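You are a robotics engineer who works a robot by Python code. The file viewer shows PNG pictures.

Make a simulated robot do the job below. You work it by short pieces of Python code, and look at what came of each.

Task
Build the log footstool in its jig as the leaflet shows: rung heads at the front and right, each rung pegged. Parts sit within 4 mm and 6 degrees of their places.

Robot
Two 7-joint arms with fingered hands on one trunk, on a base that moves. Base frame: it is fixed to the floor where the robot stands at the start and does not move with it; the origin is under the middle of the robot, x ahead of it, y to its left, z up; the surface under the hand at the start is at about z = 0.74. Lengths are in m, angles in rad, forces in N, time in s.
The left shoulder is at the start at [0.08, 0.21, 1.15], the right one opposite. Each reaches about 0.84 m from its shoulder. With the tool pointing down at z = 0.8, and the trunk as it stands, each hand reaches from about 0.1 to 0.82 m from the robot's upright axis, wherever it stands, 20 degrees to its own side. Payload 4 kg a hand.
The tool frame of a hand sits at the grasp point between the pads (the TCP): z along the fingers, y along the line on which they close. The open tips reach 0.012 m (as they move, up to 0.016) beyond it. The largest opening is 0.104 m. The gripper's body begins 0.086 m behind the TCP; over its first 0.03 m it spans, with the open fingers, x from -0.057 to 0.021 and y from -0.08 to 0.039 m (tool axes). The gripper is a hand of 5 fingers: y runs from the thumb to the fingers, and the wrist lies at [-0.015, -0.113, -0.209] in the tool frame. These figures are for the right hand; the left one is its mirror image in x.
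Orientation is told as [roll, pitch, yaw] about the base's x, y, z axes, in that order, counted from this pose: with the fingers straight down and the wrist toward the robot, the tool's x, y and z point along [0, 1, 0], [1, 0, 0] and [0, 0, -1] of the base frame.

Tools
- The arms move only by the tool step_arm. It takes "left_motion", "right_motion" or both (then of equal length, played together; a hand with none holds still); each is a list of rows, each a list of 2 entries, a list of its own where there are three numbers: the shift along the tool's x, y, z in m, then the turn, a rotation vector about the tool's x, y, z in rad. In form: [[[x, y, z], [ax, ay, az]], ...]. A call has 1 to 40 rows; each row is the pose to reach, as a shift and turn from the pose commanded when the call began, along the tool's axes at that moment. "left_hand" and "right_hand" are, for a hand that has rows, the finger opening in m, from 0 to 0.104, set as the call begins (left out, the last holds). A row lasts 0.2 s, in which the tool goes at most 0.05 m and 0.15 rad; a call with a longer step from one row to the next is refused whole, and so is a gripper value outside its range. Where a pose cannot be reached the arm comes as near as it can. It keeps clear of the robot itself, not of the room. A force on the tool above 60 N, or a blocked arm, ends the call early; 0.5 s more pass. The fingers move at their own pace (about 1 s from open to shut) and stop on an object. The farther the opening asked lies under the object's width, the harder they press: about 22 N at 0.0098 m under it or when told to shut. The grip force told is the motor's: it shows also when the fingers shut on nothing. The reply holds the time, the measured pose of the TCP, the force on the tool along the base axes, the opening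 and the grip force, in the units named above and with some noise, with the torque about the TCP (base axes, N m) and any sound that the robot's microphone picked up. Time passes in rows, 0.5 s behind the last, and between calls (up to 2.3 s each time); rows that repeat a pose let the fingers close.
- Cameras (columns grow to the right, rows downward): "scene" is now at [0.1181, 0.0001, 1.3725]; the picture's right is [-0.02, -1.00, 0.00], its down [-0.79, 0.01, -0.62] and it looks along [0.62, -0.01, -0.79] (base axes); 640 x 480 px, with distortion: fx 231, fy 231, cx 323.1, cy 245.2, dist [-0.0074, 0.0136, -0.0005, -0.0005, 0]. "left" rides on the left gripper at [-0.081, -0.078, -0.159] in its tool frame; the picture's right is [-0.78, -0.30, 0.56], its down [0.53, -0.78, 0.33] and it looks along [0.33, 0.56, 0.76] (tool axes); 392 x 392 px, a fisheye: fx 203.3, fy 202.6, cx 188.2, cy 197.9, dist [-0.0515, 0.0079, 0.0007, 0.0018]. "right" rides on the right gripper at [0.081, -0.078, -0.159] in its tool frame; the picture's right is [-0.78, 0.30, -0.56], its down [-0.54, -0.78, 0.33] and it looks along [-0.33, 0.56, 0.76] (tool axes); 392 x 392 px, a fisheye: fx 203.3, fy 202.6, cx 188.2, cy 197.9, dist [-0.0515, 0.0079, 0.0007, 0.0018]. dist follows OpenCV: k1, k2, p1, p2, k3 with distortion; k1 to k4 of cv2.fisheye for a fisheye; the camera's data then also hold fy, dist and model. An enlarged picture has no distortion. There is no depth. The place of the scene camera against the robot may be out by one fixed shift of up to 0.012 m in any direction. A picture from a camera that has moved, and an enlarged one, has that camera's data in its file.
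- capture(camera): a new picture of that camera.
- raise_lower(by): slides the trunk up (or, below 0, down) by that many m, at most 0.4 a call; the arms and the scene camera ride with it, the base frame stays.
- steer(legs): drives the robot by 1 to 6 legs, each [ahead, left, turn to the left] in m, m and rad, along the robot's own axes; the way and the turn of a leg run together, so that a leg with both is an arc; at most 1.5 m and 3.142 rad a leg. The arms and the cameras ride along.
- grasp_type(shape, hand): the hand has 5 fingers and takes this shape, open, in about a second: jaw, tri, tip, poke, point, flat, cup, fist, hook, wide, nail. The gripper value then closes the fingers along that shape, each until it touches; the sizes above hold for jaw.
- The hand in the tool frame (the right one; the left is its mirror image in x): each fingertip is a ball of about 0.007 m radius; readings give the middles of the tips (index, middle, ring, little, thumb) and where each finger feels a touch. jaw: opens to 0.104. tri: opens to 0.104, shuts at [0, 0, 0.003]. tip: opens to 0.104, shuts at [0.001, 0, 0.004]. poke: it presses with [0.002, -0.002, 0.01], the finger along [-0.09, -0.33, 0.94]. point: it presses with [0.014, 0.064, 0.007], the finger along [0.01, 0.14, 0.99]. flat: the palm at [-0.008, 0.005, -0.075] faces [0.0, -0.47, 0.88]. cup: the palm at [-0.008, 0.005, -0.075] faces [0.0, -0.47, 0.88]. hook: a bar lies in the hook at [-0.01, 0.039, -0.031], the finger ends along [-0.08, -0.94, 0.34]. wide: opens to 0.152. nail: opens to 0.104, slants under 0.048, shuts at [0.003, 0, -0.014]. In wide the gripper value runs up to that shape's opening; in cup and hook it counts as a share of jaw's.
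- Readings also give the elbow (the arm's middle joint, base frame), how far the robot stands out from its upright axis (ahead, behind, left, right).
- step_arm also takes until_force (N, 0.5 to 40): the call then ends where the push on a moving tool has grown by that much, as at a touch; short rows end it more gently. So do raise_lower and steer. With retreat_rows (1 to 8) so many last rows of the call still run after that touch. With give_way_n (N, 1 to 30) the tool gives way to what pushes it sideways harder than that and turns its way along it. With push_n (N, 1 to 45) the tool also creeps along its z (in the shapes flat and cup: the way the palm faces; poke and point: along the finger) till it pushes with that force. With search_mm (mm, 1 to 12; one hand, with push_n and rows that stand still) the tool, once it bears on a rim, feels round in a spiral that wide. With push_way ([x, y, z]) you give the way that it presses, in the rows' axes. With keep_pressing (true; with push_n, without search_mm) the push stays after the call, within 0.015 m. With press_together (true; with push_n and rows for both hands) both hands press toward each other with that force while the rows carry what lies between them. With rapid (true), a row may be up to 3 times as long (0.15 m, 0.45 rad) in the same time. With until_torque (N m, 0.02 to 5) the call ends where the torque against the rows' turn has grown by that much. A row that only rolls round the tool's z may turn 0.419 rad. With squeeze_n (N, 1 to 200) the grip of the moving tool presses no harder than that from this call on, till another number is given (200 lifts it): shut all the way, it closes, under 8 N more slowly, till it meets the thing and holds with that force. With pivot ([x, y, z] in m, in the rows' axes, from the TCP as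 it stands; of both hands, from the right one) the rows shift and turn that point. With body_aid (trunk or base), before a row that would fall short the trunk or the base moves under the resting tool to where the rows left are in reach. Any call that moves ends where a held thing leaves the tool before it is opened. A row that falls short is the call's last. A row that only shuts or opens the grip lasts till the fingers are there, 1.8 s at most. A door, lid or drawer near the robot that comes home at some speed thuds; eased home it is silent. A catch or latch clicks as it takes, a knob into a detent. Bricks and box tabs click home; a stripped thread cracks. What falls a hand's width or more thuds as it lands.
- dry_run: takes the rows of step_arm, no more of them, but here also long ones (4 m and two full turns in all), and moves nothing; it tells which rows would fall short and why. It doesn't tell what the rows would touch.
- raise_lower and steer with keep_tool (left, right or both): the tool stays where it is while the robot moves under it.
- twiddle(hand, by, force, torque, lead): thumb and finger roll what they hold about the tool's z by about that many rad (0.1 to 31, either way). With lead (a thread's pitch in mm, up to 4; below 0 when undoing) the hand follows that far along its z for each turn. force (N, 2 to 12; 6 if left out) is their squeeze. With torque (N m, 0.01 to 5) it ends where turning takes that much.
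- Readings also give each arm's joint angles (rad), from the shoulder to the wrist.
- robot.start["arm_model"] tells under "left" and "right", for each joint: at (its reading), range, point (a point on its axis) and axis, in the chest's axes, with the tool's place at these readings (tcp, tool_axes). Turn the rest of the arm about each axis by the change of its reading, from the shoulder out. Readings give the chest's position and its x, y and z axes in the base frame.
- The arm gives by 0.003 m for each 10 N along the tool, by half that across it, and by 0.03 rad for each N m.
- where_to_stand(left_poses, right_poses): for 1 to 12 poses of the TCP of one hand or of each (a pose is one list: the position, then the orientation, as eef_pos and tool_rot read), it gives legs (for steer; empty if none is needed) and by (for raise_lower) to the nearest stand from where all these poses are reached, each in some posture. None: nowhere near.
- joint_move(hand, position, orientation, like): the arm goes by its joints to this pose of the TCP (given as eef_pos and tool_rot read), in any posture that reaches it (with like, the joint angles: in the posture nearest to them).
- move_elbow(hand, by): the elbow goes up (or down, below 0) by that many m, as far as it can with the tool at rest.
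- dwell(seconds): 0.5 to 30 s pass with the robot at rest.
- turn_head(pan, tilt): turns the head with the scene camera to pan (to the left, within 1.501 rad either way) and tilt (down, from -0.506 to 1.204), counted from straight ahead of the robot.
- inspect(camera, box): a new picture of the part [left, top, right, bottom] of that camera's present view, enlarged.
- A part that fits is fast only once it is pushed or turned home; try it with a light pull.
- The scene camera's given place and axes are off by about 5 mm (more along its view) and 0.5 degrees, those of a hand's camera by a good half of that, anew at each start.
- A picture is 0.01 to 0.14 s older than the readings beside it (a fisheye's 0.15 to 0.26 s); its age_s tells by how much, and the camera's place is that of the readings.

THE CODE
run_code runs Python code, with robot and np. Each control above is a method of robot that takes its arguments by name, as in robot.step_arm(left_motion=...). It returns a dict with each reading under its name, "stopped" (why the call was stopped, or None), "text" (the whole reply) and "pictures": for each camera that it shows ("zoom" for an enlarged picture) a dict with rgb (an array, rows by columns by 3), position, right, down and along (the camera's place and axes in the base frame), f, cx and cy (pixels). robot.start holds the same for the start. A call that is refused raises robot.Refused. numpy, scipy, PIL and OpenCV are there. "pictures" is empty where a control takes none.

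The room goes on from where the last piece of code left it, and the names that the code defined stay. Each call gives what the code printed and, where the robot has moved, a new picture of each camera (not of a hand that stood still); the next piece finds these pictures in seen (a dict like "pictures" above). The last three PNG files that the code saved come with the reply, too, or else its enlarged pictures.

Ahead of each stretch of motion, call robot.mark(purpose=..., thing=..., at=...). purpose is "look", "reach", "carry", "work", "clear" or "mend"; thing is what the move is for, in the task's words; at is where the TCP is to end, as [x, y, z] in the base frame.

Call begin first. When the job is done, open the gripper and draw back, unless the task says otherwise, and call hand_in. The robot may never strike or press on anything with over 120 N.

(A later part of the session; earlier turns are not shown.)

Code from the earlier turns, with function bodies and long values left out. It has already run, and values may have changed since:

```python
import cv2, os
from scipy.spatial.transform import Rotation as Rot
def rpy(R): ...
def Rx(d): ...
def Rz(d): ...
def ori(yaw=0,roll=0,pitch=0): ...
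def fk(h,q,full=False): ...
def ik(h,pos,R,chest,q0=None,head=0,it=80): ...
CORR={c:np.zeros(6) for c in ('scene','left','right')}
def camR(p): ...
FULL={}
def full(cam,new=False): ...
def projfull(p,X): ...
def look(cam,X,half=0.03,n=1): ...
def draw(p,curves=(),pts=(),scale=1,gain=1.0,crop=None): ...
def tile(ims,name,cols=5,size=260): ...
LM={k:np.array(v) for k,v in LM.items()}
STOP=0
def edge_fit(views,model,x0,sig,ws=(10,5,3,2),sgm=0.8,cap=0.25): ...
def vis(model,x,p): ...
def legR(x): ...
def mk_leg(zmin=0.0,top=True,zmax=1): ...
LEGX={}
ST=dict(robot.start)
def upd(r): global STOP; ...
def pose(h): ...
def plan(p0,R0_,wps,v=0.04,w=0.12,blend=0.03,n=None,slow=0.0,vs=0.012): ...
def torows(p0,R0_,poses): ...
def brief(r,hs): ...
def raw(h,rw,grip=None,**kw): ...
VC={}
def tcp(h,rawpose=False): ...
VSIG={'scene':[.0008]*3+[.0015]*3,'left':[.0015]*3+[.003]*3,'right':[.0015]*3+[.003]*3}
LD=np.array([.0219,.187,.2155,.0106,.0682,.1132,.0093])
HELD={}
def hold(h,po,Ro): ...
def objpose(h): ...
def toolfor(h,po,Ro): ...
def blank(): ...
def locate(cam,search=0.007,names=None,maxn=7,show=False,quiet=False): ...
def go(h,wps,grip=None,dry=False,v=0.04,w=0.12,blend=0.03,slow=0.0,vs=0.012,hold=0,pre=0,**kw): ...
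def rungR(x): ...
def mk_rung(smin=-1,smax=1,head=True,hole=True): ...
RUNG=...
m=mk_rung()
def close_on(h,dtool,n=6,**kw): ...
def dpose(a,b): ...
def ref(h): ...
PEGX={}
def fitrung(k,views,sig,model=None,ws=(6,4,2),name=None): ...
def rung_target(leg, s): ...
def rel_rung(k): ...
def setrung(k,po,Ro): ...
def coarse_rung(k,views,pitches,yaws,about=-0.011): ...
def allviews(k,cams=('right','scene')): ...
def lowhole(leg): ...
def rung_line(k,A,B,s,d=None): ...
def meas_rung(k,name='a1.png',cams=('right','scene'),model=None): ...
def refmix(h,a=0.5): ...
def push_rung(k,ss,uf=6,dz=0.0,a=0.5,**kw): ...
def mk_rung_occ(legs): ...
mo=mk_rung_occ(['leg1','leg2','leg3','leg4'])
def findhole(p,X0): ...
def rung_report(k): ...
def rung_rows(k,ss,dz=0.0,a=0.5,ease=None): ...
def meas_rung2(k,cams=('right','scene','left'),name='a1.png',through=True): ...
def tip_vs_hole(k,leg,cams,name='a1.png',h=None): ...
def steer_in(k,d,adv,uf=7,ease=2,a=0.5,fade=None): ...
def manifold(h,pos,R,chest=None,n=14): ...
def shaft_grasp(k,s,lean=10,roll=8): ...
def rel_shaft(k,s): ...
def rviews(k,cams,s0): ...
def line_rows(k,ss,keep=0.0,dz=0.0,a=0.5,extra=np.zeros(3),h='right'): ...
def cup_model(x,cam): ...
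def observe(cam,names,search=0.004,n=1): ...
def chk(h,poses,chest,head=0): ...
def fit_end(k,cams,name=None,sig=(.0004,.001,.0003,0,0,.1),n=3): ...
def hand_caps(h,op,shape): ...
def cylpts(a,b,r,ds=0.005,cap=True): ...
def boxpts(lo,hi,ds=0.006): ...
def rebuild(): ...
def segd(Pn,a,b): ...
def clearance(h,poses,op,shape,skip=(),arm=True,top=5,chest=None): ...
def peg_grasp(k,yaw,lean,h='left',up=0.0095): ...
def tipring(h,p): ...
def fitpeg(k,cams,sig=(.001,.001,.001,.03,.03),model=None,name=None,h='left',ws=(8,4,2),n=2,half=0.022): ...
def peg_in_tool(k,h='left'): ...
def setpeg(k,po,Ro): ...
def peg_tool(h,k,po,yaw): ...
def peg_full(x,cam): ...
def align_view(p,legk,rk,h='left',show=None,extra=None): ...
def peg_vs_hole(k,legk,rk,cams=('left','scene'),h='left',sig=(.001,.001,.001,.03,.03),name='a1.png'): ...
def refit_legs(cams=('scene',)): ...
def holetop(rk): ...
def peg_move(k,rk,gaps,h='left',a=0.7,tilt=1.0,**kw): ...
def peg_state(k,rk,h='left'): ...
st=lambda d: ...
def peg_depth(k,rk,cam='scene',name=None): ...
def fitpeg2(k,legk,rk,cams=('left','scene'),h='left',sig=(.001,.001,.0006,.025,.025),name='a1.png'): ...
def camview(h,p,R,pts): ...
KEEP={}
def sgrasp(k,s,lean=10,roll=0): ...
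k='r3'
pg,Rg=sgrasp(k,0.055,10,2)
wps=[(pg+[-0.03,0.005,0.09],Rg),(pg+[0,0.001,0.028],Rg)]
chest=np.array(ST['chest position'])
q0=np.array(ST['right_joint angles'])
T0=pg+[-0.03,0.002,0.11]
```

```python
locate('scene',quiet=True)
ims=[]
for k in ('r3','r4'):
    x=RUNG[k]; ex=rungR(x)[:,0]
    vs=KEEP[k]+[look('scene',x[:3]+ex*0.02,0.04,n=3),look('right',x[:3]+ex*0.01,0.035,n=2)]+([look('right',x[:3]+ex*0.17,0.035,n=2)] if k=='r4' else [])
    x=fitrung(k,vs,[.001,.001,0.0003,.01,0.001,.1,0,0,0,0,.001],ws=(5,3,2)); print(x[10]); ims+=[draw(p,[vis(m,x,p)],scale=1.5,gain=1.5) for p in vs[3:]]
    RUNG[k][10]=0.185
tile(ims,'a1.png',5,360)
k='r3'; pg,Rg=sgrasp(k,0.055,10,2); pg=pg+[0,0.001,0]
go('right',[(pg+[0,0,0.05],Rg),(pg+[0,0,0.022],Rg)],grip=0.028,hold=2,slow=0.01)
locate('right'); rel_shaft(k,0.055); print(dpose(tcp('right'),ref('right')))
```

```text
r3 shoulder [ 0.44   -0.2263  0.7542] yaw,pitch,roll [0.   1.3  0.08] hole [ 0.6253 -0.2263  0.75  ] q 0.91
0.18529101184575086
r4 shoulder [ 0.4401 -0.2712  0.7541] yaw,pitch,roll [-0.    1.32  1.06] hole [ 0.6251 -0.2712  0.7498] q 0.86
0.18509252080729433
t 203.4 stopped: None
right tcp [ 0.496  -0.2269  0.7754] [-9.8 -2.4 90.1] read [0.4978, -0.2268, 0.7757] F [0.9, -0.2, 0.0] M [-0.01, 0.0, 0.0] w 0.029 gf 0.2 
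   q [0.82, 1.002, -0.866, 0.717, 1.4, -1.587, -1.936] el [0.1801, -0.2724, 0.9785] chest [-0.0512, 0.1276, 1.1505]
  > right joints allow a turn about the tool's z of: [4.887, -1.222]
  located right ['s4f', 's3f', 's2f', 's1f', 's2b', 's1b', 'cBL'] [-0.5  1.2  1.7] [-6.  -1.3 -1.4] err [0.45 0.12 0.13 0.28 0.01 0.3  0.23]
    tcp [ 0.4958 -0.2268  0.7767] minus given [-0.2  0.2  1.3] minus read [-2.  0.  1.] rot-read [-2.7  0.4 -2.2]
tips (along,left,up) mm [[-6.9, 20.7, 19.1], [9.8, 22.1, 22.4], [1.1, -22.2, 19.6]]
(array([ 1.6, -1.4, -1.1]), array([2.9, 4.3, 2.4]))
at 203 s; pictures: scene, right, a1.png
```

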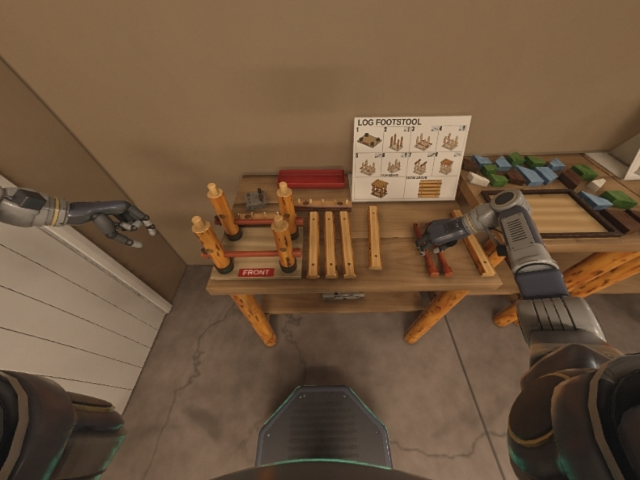

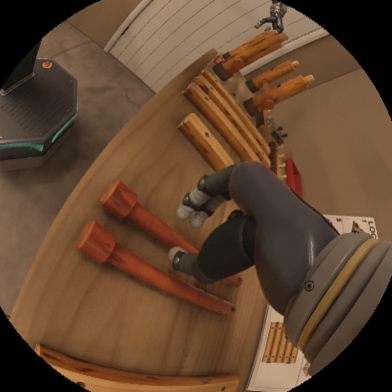

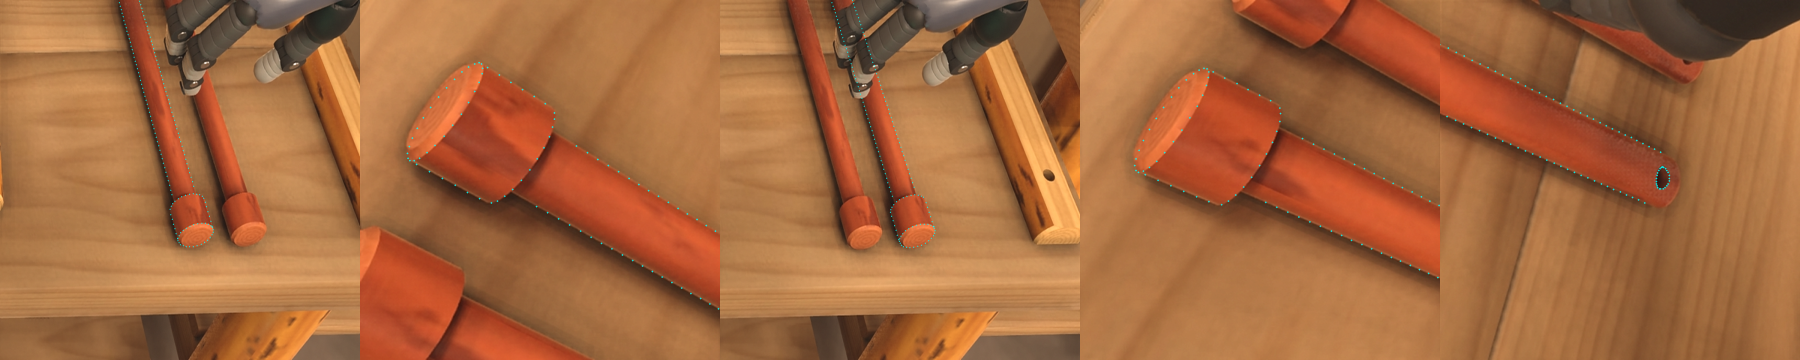

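```python
def near_fit(k,h='right',ss=(0.0,0.035,0.18),sig=(.001,.001,.0005,.005,0.002,.03),name=None,scene=True):
    x=RUNG[k]; ex=rungR(x)[:,0]; caps=hand_caps(h,ST[h+'_gripper_width'],ST[h+'_shape'] if ST[h+'_shape'] in('tip','tri','jaw') else 'jaw'); pt,Rt=tcp(h)
    vs=[look(h,x[:3]+ex*s,0.03,n=2) for s in ss]+([look('scene',x[:3]+ex*0.01,0.04,n=3)] if scene else []); vs=[v for v in vs if v is not None]
    cache={}
    def mm(y,cam):
        Pn,T,Wm=mo(y,cam); key=tuple(cam.round(4))
        if key not in cache: cache[key]=unblocked(h,Pn,cam)
        return Pn,T,Wm*cache[key]
    return fitrung(k,vs,list(sig),model=mm,ws=(6,4,2),name=name)
def unblocked(h,Pn,cam,grow=0.002):
    caps=hand_caps(h,ST[h+'_gripper_width'],ST[h+'_shape'] if ST[h+'_shape'] in('tip','tri','jaw') else 'jaw'); pt,Rt=tcp(h)
    d=Pn-cam; L=np.linalg.norm(d,axis=1); d=d/L[:,None]; ok=np.ones(len(Pn),bool)
    for n,a,b,r_ in caps:
        if n in('cam','bracket') and np.linalg.norm(pt+Rt@caps[5][1]-cam)<0.03: continue
        for s in np.linspace(0,1,max(2,int(np.linalg.norm(b-a)/0.005))):
            c=pt+Rt@(a+(b-a)*s)-cam; t=d@c; ok&=~((np.linalg.norm(c-d*t[:,None],axis=1)<r_+grow)&(t<L+0.002)&(t>0))
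    return ok*1.0
print([c[0] for c in hand_caps('right',0.03,'tri')][:7])
locate('scene',quiet=True); k='r3'
near_fit(k,name='a1.png'); d=rel_shaft(k,0.055)/1000
sh=-np.array([0,(d[0,1]+d[1,1])/4+d[2,1]/2-0.0003,(d[0,2]+d[1,2])/4+d[2,2]/2-0.0005]); print(sh)
pc,Rc=tcp('right'); p0,Rn=refmix('right',0.5)
ps=[(p0+(pc+sh-p0)*f,Rn) for f in (0.3,0.7,0.95,1,1,1)]
raw('right',torows(p0,Rn,ps),until_force=4)
locate('right'); near_fit(k,name='a1.png'); d=rel_shaft(k,0.055)
```

```text
['palm', 'palm', 'palm', 'cuff', 'wrist', 'cam', 'bracket']
r3 shoulder [ 0.4395 -0.2259  0.7549] yaw,pitch,roll [-0.03  1.49  0.08] hole [ 0.6244 -0.226   0.7501] q 0.86
tips (along,left,up) mm [[-6.4, 20.3, 18.6], [10.3, 21.7, 21.9], [1.6, -22.6, 19.1]]
[-0.      0.0011 -0.0192]
t 204.9 stopped: None
right tcp [ 0.4964 -0.2271  0.7569] [-10.   -2.2  90.2] read [0.4979, -0.2259, 0.755] F [-0.1, 0.0, 0.0] M [-0.02, 0.03, -0.02] w 0.029 gf 0.2 
   q [0.805, 0.986, -0.864, 0.67, 1.391, -1.559, -1.977] el [0.1832, -0.2696, 0.9729] chest [-0.0512, 0.1276, 1.1505]
  > right joints allow a turn about the tool's z of: [4.887, -1.047]
  located right ['s4f', 's3f', 's2f', 's3b', 's1f', 's2b', 's1b'] [-0.4  1.5 -0.2] [ 0.4  2.  -2.6] err [0.05 0.07 0.15 0.06 0.04 0.13 0.22]
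    tcp [ 0.496  -0.2258  0.7565] minus given [-0.4  1.3 -0.4] minus read [-1.9  0.1  1.5] rot-read [ 0.9  0.8 -2.1]
r3 shoulder [ 0.4394 -0.2262  0.7549] yaw,pitch,roll [-0.04  1.45  0.08] hole [ 0.6244 -0.2263  0.7502] q 0.86
tips (along,left,up) mm [[-5.6, 21.6, -1.6], [11.1, 23.0, 1.7], [2.4, -21.3, -1.2]]
at 205 s; pictures: scene, right, a1.png
```

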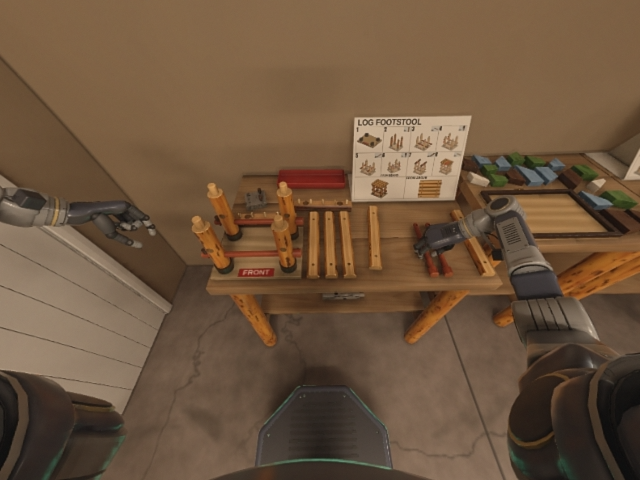

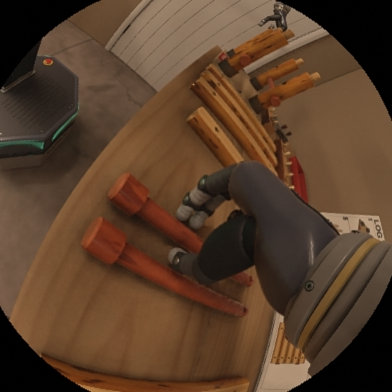

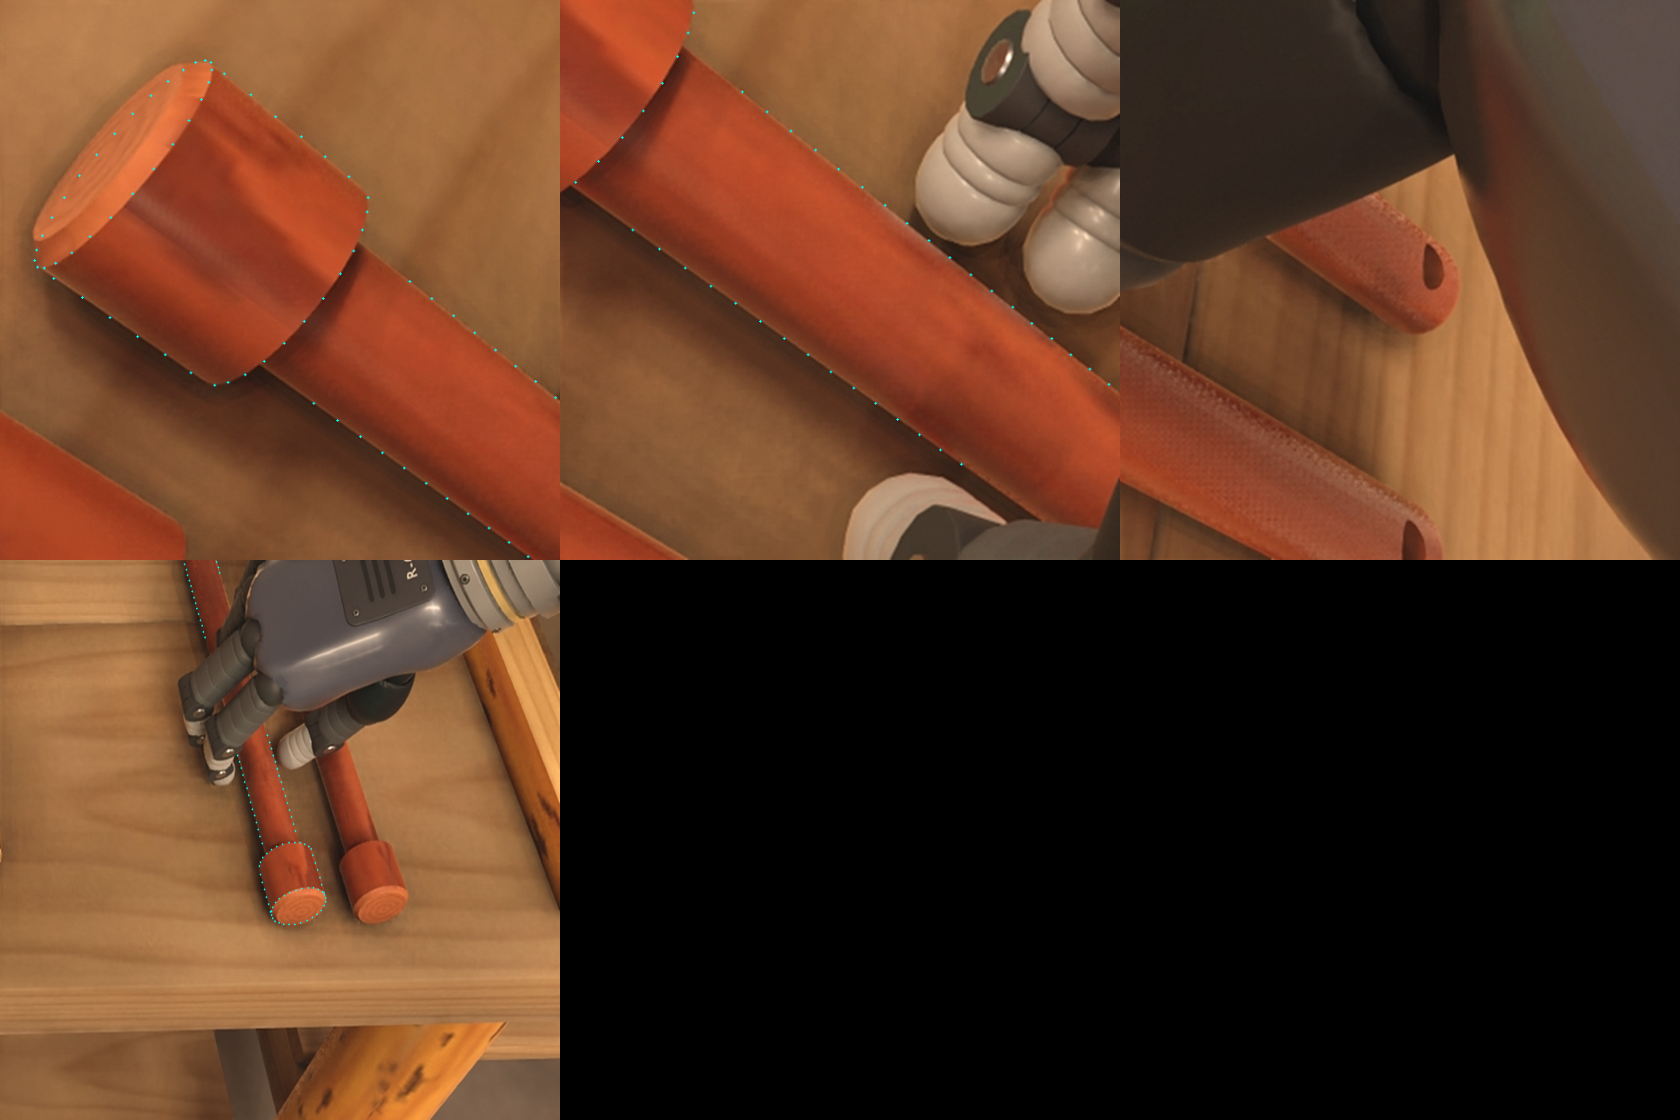

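```python
close_on('right',[0,0,-0.0004],n=4)
locate('right'); locate('scene',quiet=True)
_ub=unblocked
def unblocked(h,Pn,cam,grow=0.0005):
    caps=hand_caps(h,ST[h+'_gripper_width'],ST[h+'_shape'] if ST[h+'_shape'] in('tip','tri','jaw') else 'jaw'); pt,Rt=tcp(h); own=np.linalg.norm(pt+Rt@caps[5][1]-cam)<0.03
    d=Pn-cam; L=np.linalg.norm(d,axis=1); d=d/L[:,None]; ok=np.ones(len(Pn),bool)
    for n,a,b,r_ in caps:
        if own and n in('cam','bracket','wrist'): continue
        if own and n=='cuff': r_=0.03
        for s in np.linspace(0,1,max(2,int(np.linalg.norm(b-a)/0.005))):
            c=pt+Rt@(a+(b-a)*s)-cam; t=d@c; ok&=~((np.linalg.norm(c-d*t[:,None],axis=1)<r_+grow)&(t<L+0.002)&(t>0))
    return ok*1.0
near_fit(k,sig=(.001,.001,.0005,.02,0.01,.1),name='a1.png'); d=rel_shaft(k,0.055)
```

```text
t 206.8 stopped: None
right tcp [ 0.4964 -0.2266  0.7566] [-10.   -2.2  90.2] read [0.4978, -0.2254, 0.7548] F [0.4, 0.2, -0.1] M [-0.01, -0.02, 0.01] w 0.0125 gf 22.4 
   q [0.805, 0.986, -0.864, 0.672, 1.391, -1.559, -1.976] el [0.1832, -0.2696, 0.9729] chest [-0.0511, 0.1276, 1.1505]
  > right_touch: [[0.0092, 0.0078, 0.0043], [-0.0094, 0.0079, 0.003], -, -, [-0.0008, -0.0083, 0.0022]]
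  > right joints allow a turn about the tool's z of: [4.887, -1.047]
  located right ['s4f', 's3f', 's2f', 's3b', 's1f', 's2b', 's1b'] [-0.2  1.6 -0.2] [ 0.1  2.2 -1.8] err [0.05 0.05 0.13 0.09 0.1  0.12 0.04]
    tcp [ 0.496  -0.2252  0.7562] minus given [-0.3  1.4 -0.4] minus read [-1.8  0.2  1.4] rot-read [ 0.8  1.2 -1.2]
r3 shoulder [ 0.4398 -0.2253  0.7545] yaw,pitch,roll [-0.52  1.22  2.89] hole [ 0.6248 -0.227   0.7505] q 0.81
tips (along,left,up) mm [[-7.2, 13.3, -2.3], [10.1, 13.2, 2.1], [1.8, -13.6, 0.5]]
at 207 s; pictures: scene, right, a1.png
```

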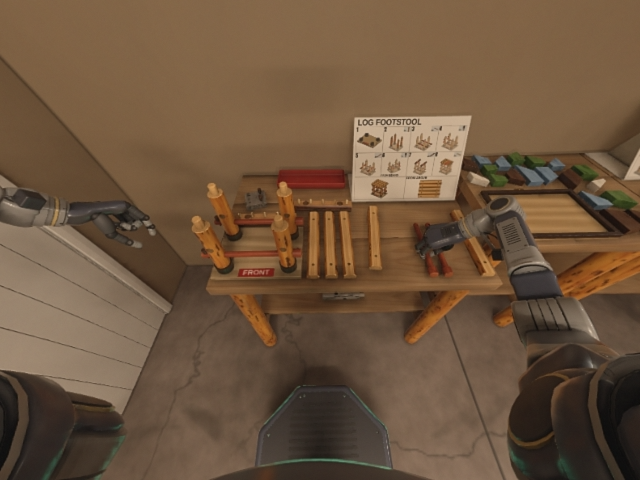

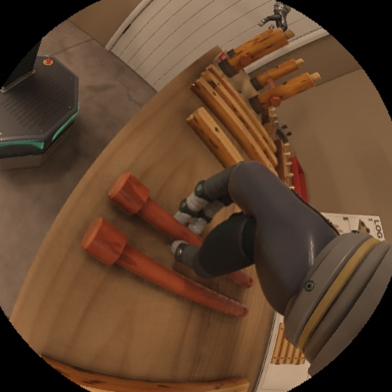

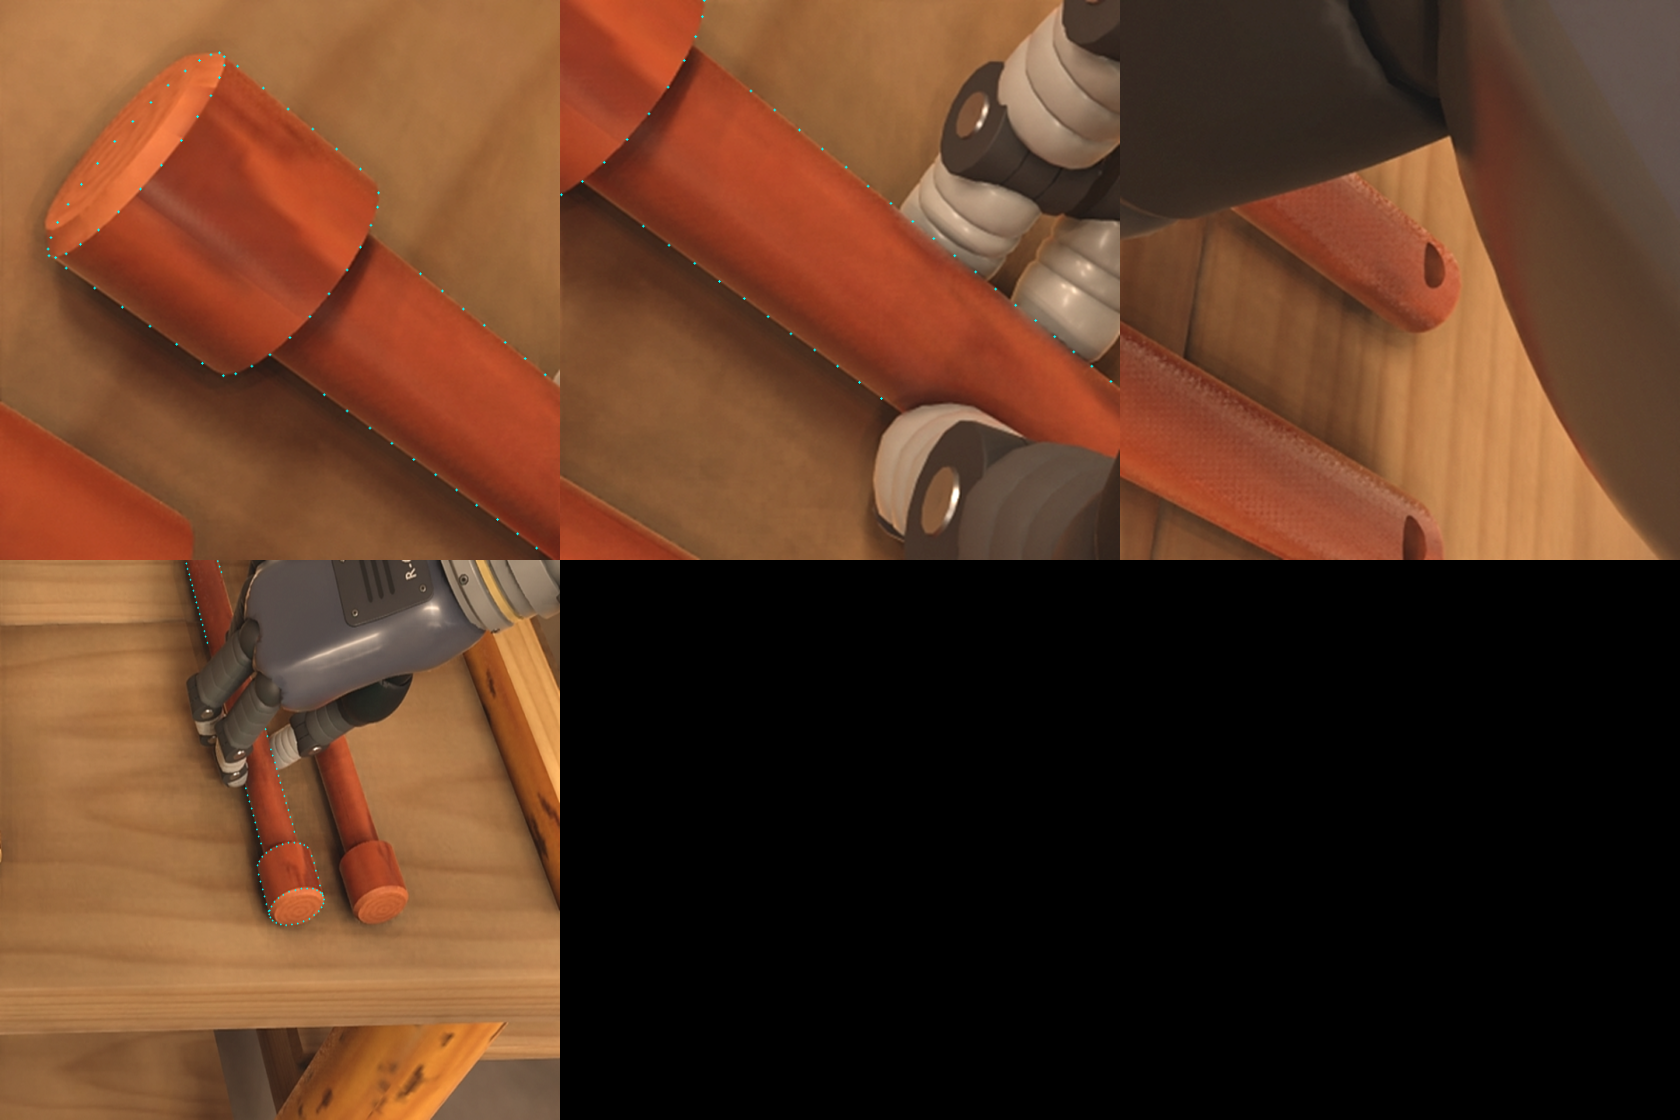

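```python
def uphole(leg): x=LEGX[leg]; return x[:3]+legR(x)[:,2]*LD[5]
HA=np.array([0.4587,0.4251,0.8708]); HB=np.array([0.5903,0.425,0.8708])
k='r3'; hold('right',RUNG[k][:3],rungR(RUNG[k]))
pt,Rt_=toolfor('right',*rung_line(k,HA,HB,-0.012)); pc,Rc=tcp('right'); print(pt,np.degrees(rpy(Rt_)))
wps=[(pc+[0,0.002,0.06],Rc),(np.array([0.30,0.0,0.87]),Rt_),(np.array([0.258,0.2,0.875]),Rt_),(pt+[-0.02,-0.03,0],Rt_),(pt,Rt_)]
p0,Rn=ref('right'); ps=plan(p0,Rn,wps); rebuild(); clearance('right',ps[2:],0.0125,'tri',skip=(k,'table'))
print(np.array([p+R@(HELD['right'][0]+HELD['right'][1]@[0.195,0,0]) for p,R in ps])[::2].round(3))
go('right',wps,dry=True)
blank()
```

```text
[0.2861 0.426  0.8737] [-11.0345   0.6855  90.5771]
clear: [('r4', 66, 'thumbtip', 0), ('leg2', 110, 'curl3', 20), ('leg4', 131, 'curl3', 12), ('pBL', 144, 'curl3', 20), ('r2', 154, 'tip1', 20)] of 21 ('q', array([-0.53,  1.04, -1.  ,  1.23,  0.75, -1.19, -0.15]), 'el', array([0.25, 0.03, 0.99]))
[[ 0.634 -0.227  0.764]
 [ 0.619 -0.207  0.815]
 [ 0.569 -0.15   0.829]
 [ 0.519 -0.093  0.844]
 [ 0.469 -0.036  0.858]
 [ 0.433  0.029  0.868]
 [ 0.417  0.105  0.87 ]
 [ 0.401  0.18   0.872]
 [ 0.399  0.257  0.872]
 [ 0.402  0.334  0.871]
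 [ 0.41   0.401  0.871]
 [ 0.425  0.425  0.871]]
23 rows; every row is in reach
at 207 s; pictures: scene, a1.png
```

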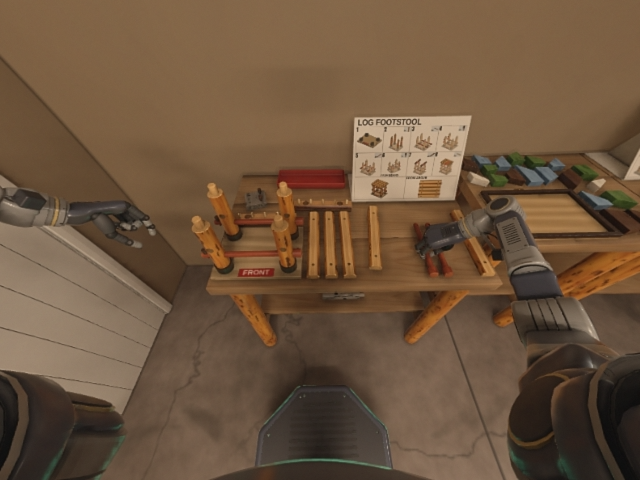

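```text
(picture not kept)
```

```python
robot.mark(purpose='carry',thing='first short rung',at=list(map(float,pt)))
go('right',wps,hold=2,slow=0.015)
def meas_short(k,cams=('right','scene','left'),name='a1.png',through=False,sig=(.001,.001,.001,.02,.02,.06),ws=(12,6,4,2)):
    for c_ in cams: locate(c_,quiet=True)
    po,Ro=objpose('right')
    if through:
        ex=HA-po if (HA-po)@Ro[:,0]>0.05 else HB-po; ex=ex/np.linalg.norm(ex)
        RUNG[k][:3]=po; RUNG[k][3:5]=[np.arctan2(ex[1],ex[0]),-np.arcsin(ex[2])]; RUNG[k][5]=Rot.from_matrix(Ro).as_euler('ZYX')[2]
    else: setrung(k,po,Ro)
    x=RUNG[k]; ex=rungR(x)[:,0]; vs=[]
    for c_ in cams: vs+=[look(c_,x[:3]+ex*0.012,0.04,n=2),look(c_,x[:3]+ex*0.165,0.035,n=2)]
    vs=[v for v in vs if v is not None]; cache={}
    def mm(y,cam):
        Pn,T,Wm=mo(y,cam); key=tuple(cam.round(4))
        if key not in cache: cache[key]=unblocked('right',Pn,cam,0.001)*unblocked('left',Pn,cam,0.001)
        return Pn,T,Wm*cache[key]
    x=fitrung(k,vs,list(sig),model=mm,ws=ws)
    if name: tile([draw(p,[vis(mm,x,p)],scale=1.5,gain=1.4) for p in vs],name,3,520)
    rung_report(k); return x
x=meas_short(k)
```

```text
t 212.0 stopped: None
right tcp [0.2852 0.4269 0.8723] [-11.    0.7  90.6] read [0.2865, 0.4278, 0.8726] F [0.6, 0.2, -0.5] M [0.02, 0.03, -0.04] w 0.0125 gf 22.0 
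   q [-0.524, 1.038, -1.002, 1.236, 0.742, -1.194, -0.145] el [0.2514, 0.0294, 0.989] chest [-0.0508, 0.1294, 1.1513]
  > right_touch: [[0.0075, 0.0078, 0.0033], [-0.0088, 0.0083, 0.004], -, -, [-0.002, -0.009, 0.0022]]
  > right joints allow a turn about the tool's z of: [2.269, -1.222]
  NOT located right ['cBR']
r3 shoulder [0.2301 0.4272 0.8691] yaw,pitch,roll [-0.28  0.83 -3.68] hole [0.4151 0.4263 0.8664] q 0.74
tip past face mm -11.8 tip off [ 0.   1.1 -4.5] shoulder off [ 0.   2.  -1.7] at first hole [ 0.  1. -5.] tracking (array([-0.4,  2.1,  0.7]), array([ 0.1,  1.9, -0.2]))
at 212 s; pictures: scene, right, a1.png
```

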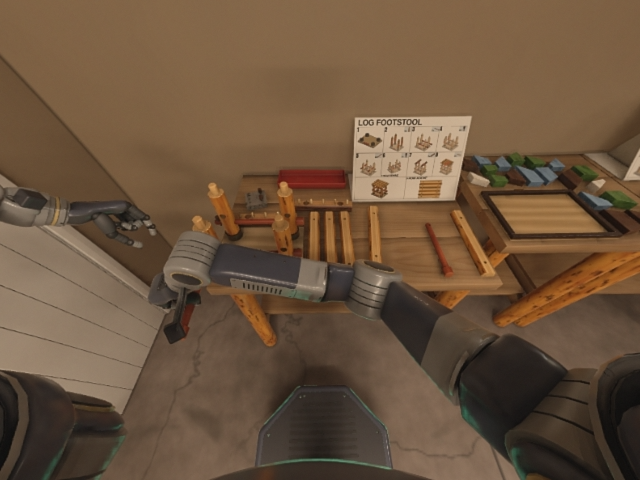

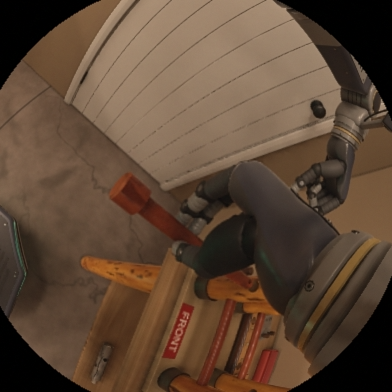

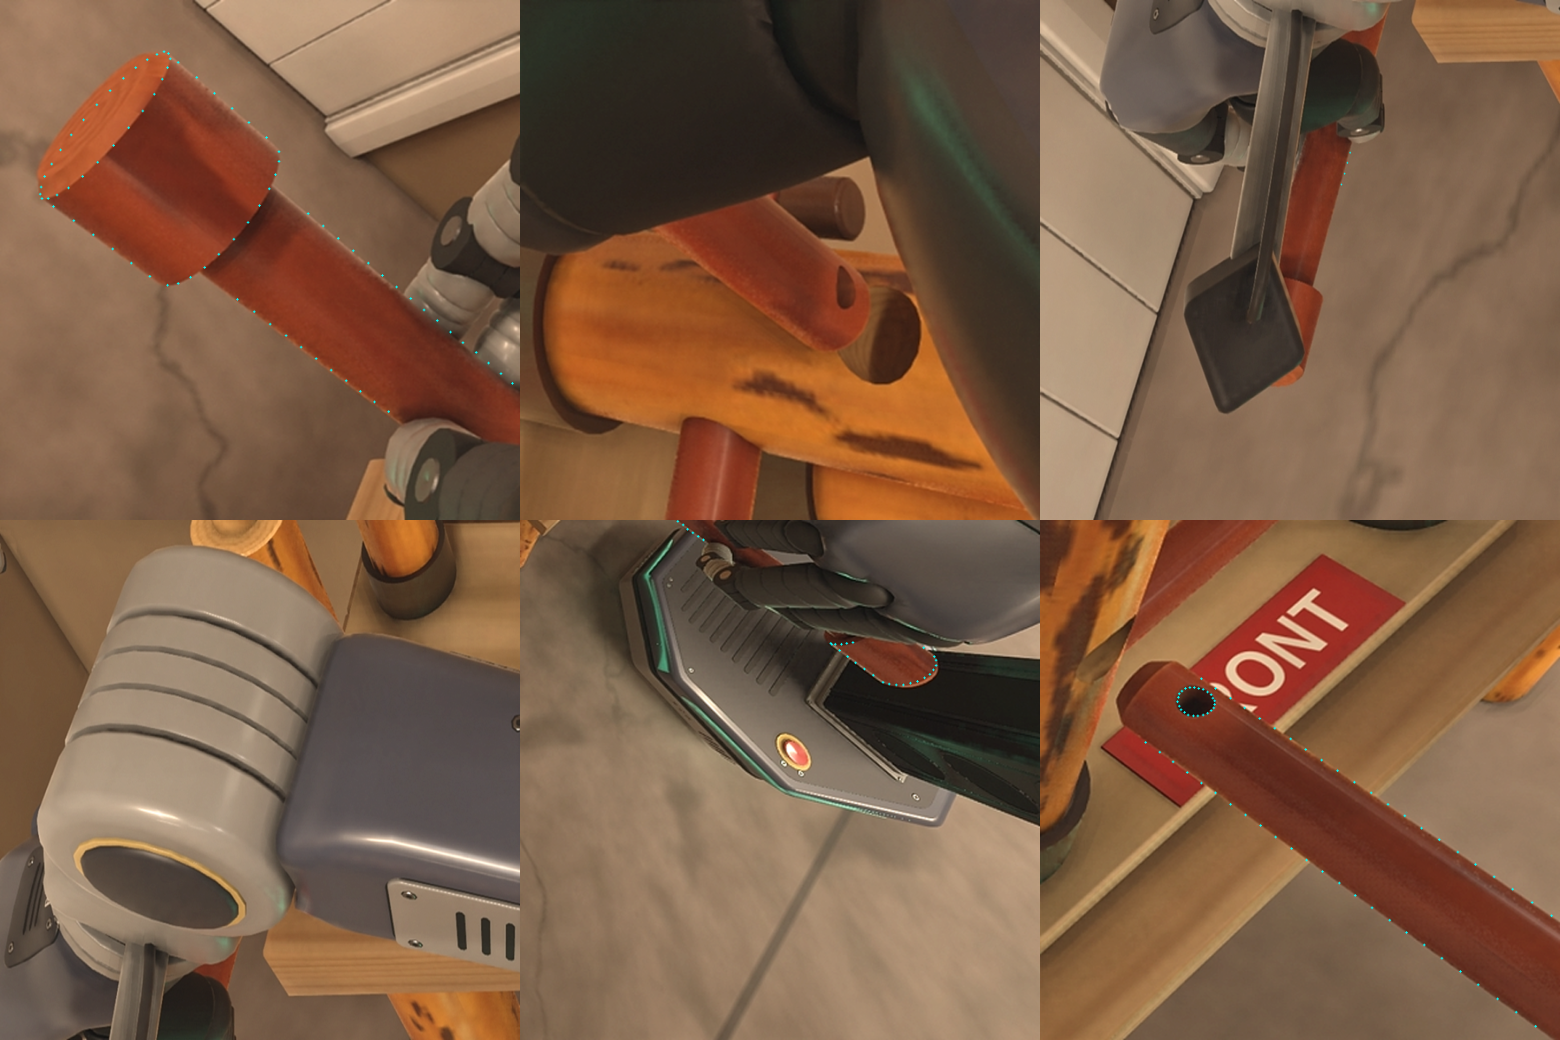

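```python
from matplotlib.path import Path as _Path
```

```text
Traceback (most recent call last):
  File "code111", line 1, in <module>
    from matplotlib.path import Path as _Path
ModuleNotFoundError: No module named 'matplotlib'
at 212 s; pictures: none, as the robot has not moved
```

```python
PALM=np.array([(226,168),(243,158),(264,163),(302,193),(337,230),(392,243),(392,392),(278,392),(283,316),(261,287),(251,262),(250,238),(244,213),(231,192)],np.float32)
def unblocked(h,Pn,cam,grow=0.0005):
    caps=hand_caps(h,ST[h+'_gripper_width'],ST[h+'_shape'] if ST[h+'_shape'] in('tip','tri','jaw') else 'jaw'); pt,Rt=tcp(h); own=np.linalg.norm(pt+Rt@caps[5][1]-cam)<0.03
    d=Pn-cam; L=np.linalg.norm(d,axis=1); d=d/L[:,None]; ok=np.ones(len(Pn),bool)
    if own:
        uv=projfull(full(h),Pn)
        if h=='left': uv[:,0]=376.4-uv[:,0]
        ok&=np.array([cv2.pointPolygonTest(PALM,(float(u),float(v)),False)<0 for u,v in uv])&(np.hypot(uv[:,0]-188.2,uv[:,1]-197.9)<200)
    else:
        q=np.array(ST[h+'_joint angles']); pts=fk(h,q,True)[2]+np.array(ST['chest position']); L2=lambda X:Rt.T@(X-pt)
        caps=caps+[('fa',L2(pts[3]),L2(pts[5]),0.05),('ua',L2(pts[1]),L2(pts[3]),0.06)]
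    for n,a,b,r_ in caps:
        if own and n in('cam','bracket','wrist','cuff','palm'): continue
        if own and n=='thenar': r_=0.016
        for s in np.linspace(0,1,max(2,int(np.linalg.norm(b-a)/max(0.005,r_/2)))):
            c=pt+Rt@(a+(b-a)*s)-cam; t=d@c; ok&=~((np.linalg.norm(c-d*t[:,None],axis=1)<r_+grow)&(t<L+0.002)&(t>0))
    return ok*1.0
def cylblock(Pn,cam,cyls):
    d=Pn-cam; L=np.linalg.norm(d,axis=1); d=d/L[:,None]; ok=np.ones(len(Pn),bool)
    for a,b,r_ in cyls:
        ax=b-a; Lc=np.linalg.norm(ax); ax=ax/Lc; o=cam-a; dp=d-np.outer(d@ax,ax); op=o-(o@ax)*ax
        A=(dp**2).sum(1)+1e-12; B=dp@op; C=op@op-r_*r_; D=B*B-A*C; sq=np.sqrt(np.clip(D,0,None)); t0=(-B-sq)/A; t1=(-B+sq)/A
        da=d@ax; da=np.where(np.abs(da)<1e-9,1e-9,da); u0=(0-o@ax)/da; u1=(Lc-o@ax)/da
        lo=np.maximum(t0,np.minimum(u0,u1)); hi=np.minimum(np.minimum(t1,np.maximum(u0,u1)),L-0.004)
        ok&=~((D>0)&(hi>np.maximum(lo,0)))
    return ok*1.0
def cyls(skip=(),g=0.0008):
    C=[]
    for k_,x in LEGX.items():
        if k_ in skip: continue
        b=x[:3]; C+=[(b,b+[0,0,.187],.022+g),(b,b+[0,0,.2155],.0106+g)]
    for k_,x in RUNG.items():
        if k_ in skip: continue
        ex=rungR(x)[:,0]; C+=[(x[:3],x[:3]+ex*x[6],.009+g),(x[:3]-ex*.024,x[:3],.014+g)]
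    for k_,x in PEGX.items():
        if k_ not in skip: C.append((x[:3],x[:3]+[0,0,.016],.007+g))
    return C
def boxblock(Pn,cam,skip=()): return np.ones(len(Pn))
def free(Pn,cam,skip=()): return unblocked('right',Pn,cam,0.001)*unblocked('left',Pn,cam,0.001)*cylblock(Pn,cam,cyls(skip))*boxblock(Pn,cam,skip)
LEGM=mk_leg(zmin=0.03)
def stool_pts(cam,skip=(),rungs=('r1','r2')):
    out=[]
    for k_,x in LEGX.items():
        Pn,T,Wm=LEGM(x,cam); z=Pn[:,2]-x[2]; near=np.linalg.norm(Pn[:,:2]-x[:2],axis=1)>0.015
        Wm=Wm*~(near&(np.abs(z-LD[4])<0.0145))
        for rk in RUNG: Wm=Wm*(segd(Pn,RUNG[rk][:3]-rungR(RUNG[rk])[:,0]*0.02,RUNG[rk][:3]+rungR(RUNG[rk])[:,0]*RUNG[rk][6])>0.0105)
        out.append((Pn,T,Wm*free(Pn,cam,(k_,)+tuple(skip))))
        Pn,T,Wm=cup_model(LM[CUP[k_]],cam); out.append((Pn,T,Wm*free(Pn,cam,skip)*0.7))
    for k_ in rungs:
        Pn,T,Wm=mk_rung(hole=False)(RUNG[k_],cam); out.append((Pn,T,0.6*Wm*free(Pn,cam,(k_,)+tuple(skip))))
    Pn,T,Wm=[np.concatenate([o[i] for o in out]) for i in range(3)]; ok=Wm>0
    return Pn[ok],T[ok],Wm[ok]
CUP={'leg1':'cBL','leg2':'cFL','leg3':'cBR','leg4':'cFR'}
def locate2(cam,name=None,keep=False,ptsf=None,maxv=6,ws=(10,6,3,2),quiet=False):
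    """locate a camera on the edges of the stool"""
    if not(keep and (cam,STOP) in VC): VC[(cam,STOP)]=np.zeros(6)
    FULL.pop(cam,None); p=full(cam); c=p['position']; Pn,T,Wm=(ptsf or stool_pts)(c)
    uv=projfull(p,Pn); W,H=(640,480) if cam=='scene' else (392,392); ok=(uv[:,0]>5)&(uv[:,0]<W-5)&(uv[:,1]>5)&(uv[:,1]<H-5)&((Pn-c)@p['along']>0.45*np.linalg.norm(Pn-c,axis=1))
    Pn,T,Wm,uv=Pn[ok],T[ok],Wm[ok],uv[ok]; left_=np.ones(len(Pn),bool); vs=[]; rad=36 if cam=='scene' else 34
    while left_.sum()>12 and len(vs)<maxv:
        D=np.abs(uv[:,None]-uv[None]).max(2)<rad; i=(D@(left_*Wm)).argmax(); v=look(cam,Pn[i],rad*1.1*np.linalg.norm(Pn[i]-c)/(231 if cam=='scene' else 203)); left_&=~D[i]
        if v is not None: vs.append(v)
    if not vs: print('  NOT located2',cam); return
    def mm(x,cam_):
        Q=Rot.from_rotvec(x[3:]).as_matrix(); return c+(Pn-c)@Q.T+x[:3],T@Q.T,Wm
    sg=np.array(VSIG[cam])*1.3; x,q=edge_fit(vs,mm,np.zeros(6),sg*0.6,ws=ws)
    Q=Rot.from_rotvec(x[3:]).as_matrix(); Rr=p['raw'][1]; cn=c-Q.T@x[:3]; Rn=Q.T@camR(p)
    VC[(cam,STOP)]=np.r_[Rr.T@(cn-p['raw'][0]),Rot.from_matrix(Rr.T@Rn).as_rotvec()]-CORR[cam]; FULL.pop(cam,None); v=VC[(cam,STOP)]
    if not quiet: print('  located2',cam,len(Pn),'pts',len(vs),'views q',q,(Rr@v[:3]*1000).round(1),(Rr@v[3:]*1000).round(1), '' if cam=='scene' else ('tcp',tcp(cam)[0],'minus read',((tcp(cam)[0]-pose(cam)[0])*1000).round(1)))
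    if name: tile([draw(v_,[mm(x,c)[0]],scale=1.3,gain=1.5) for v_ in vs],name,3,480)
print(VSIG)
locate('left'); locate2('left',name='a2.png'); locate2('right',name='a1.png')
```

```text
{'scene': [0.0008, 0.0008, 0.0008, 0.0015, 0.0015, 0.0015], 'left': [0.0015, 0.0015, 0.0015, 0.003, 0.003, 0.003], 'right': [0.0015, 0.0015, 0.0015, 0.003, 0.003, 0.003]}
  located left ['cFL', 's2f', 'b2L', 's3f', 's3b', 's5f', 's5b'] [-1.6 -1.1  0.5] [1.  0.1 1.2] err [0.42 0.06 0.29 0.05 0.09 0.11 0.61]
    tcp [0.4365 0.5643 0.9308] minus given [-1.6 -0.8  0.5] minus read [-0.2 -0.4  1.3] rot-read [-1.9  0.8 -0. ]
  located2 left 812 pts 6 views q 0.74 [-2.4 -1.5  0.2] [ 1.6 -2.4  1.7] ('tcp', array([0.4362, 0.5641, 0.9306]), 'minus read', array([-0.5, -0.6,  1.1]))
  located2 right 352 pts 4 views q 0.8 [0.5 1.1 0.2] [-2.4 -0.4 -0.3] ('tcp', array([0.2858, 0.4276, 0.8724]), 'minus read', array([-0.7, -0.2, -0.2]))
at 212 s; pictures: a2.png, a1.png
```

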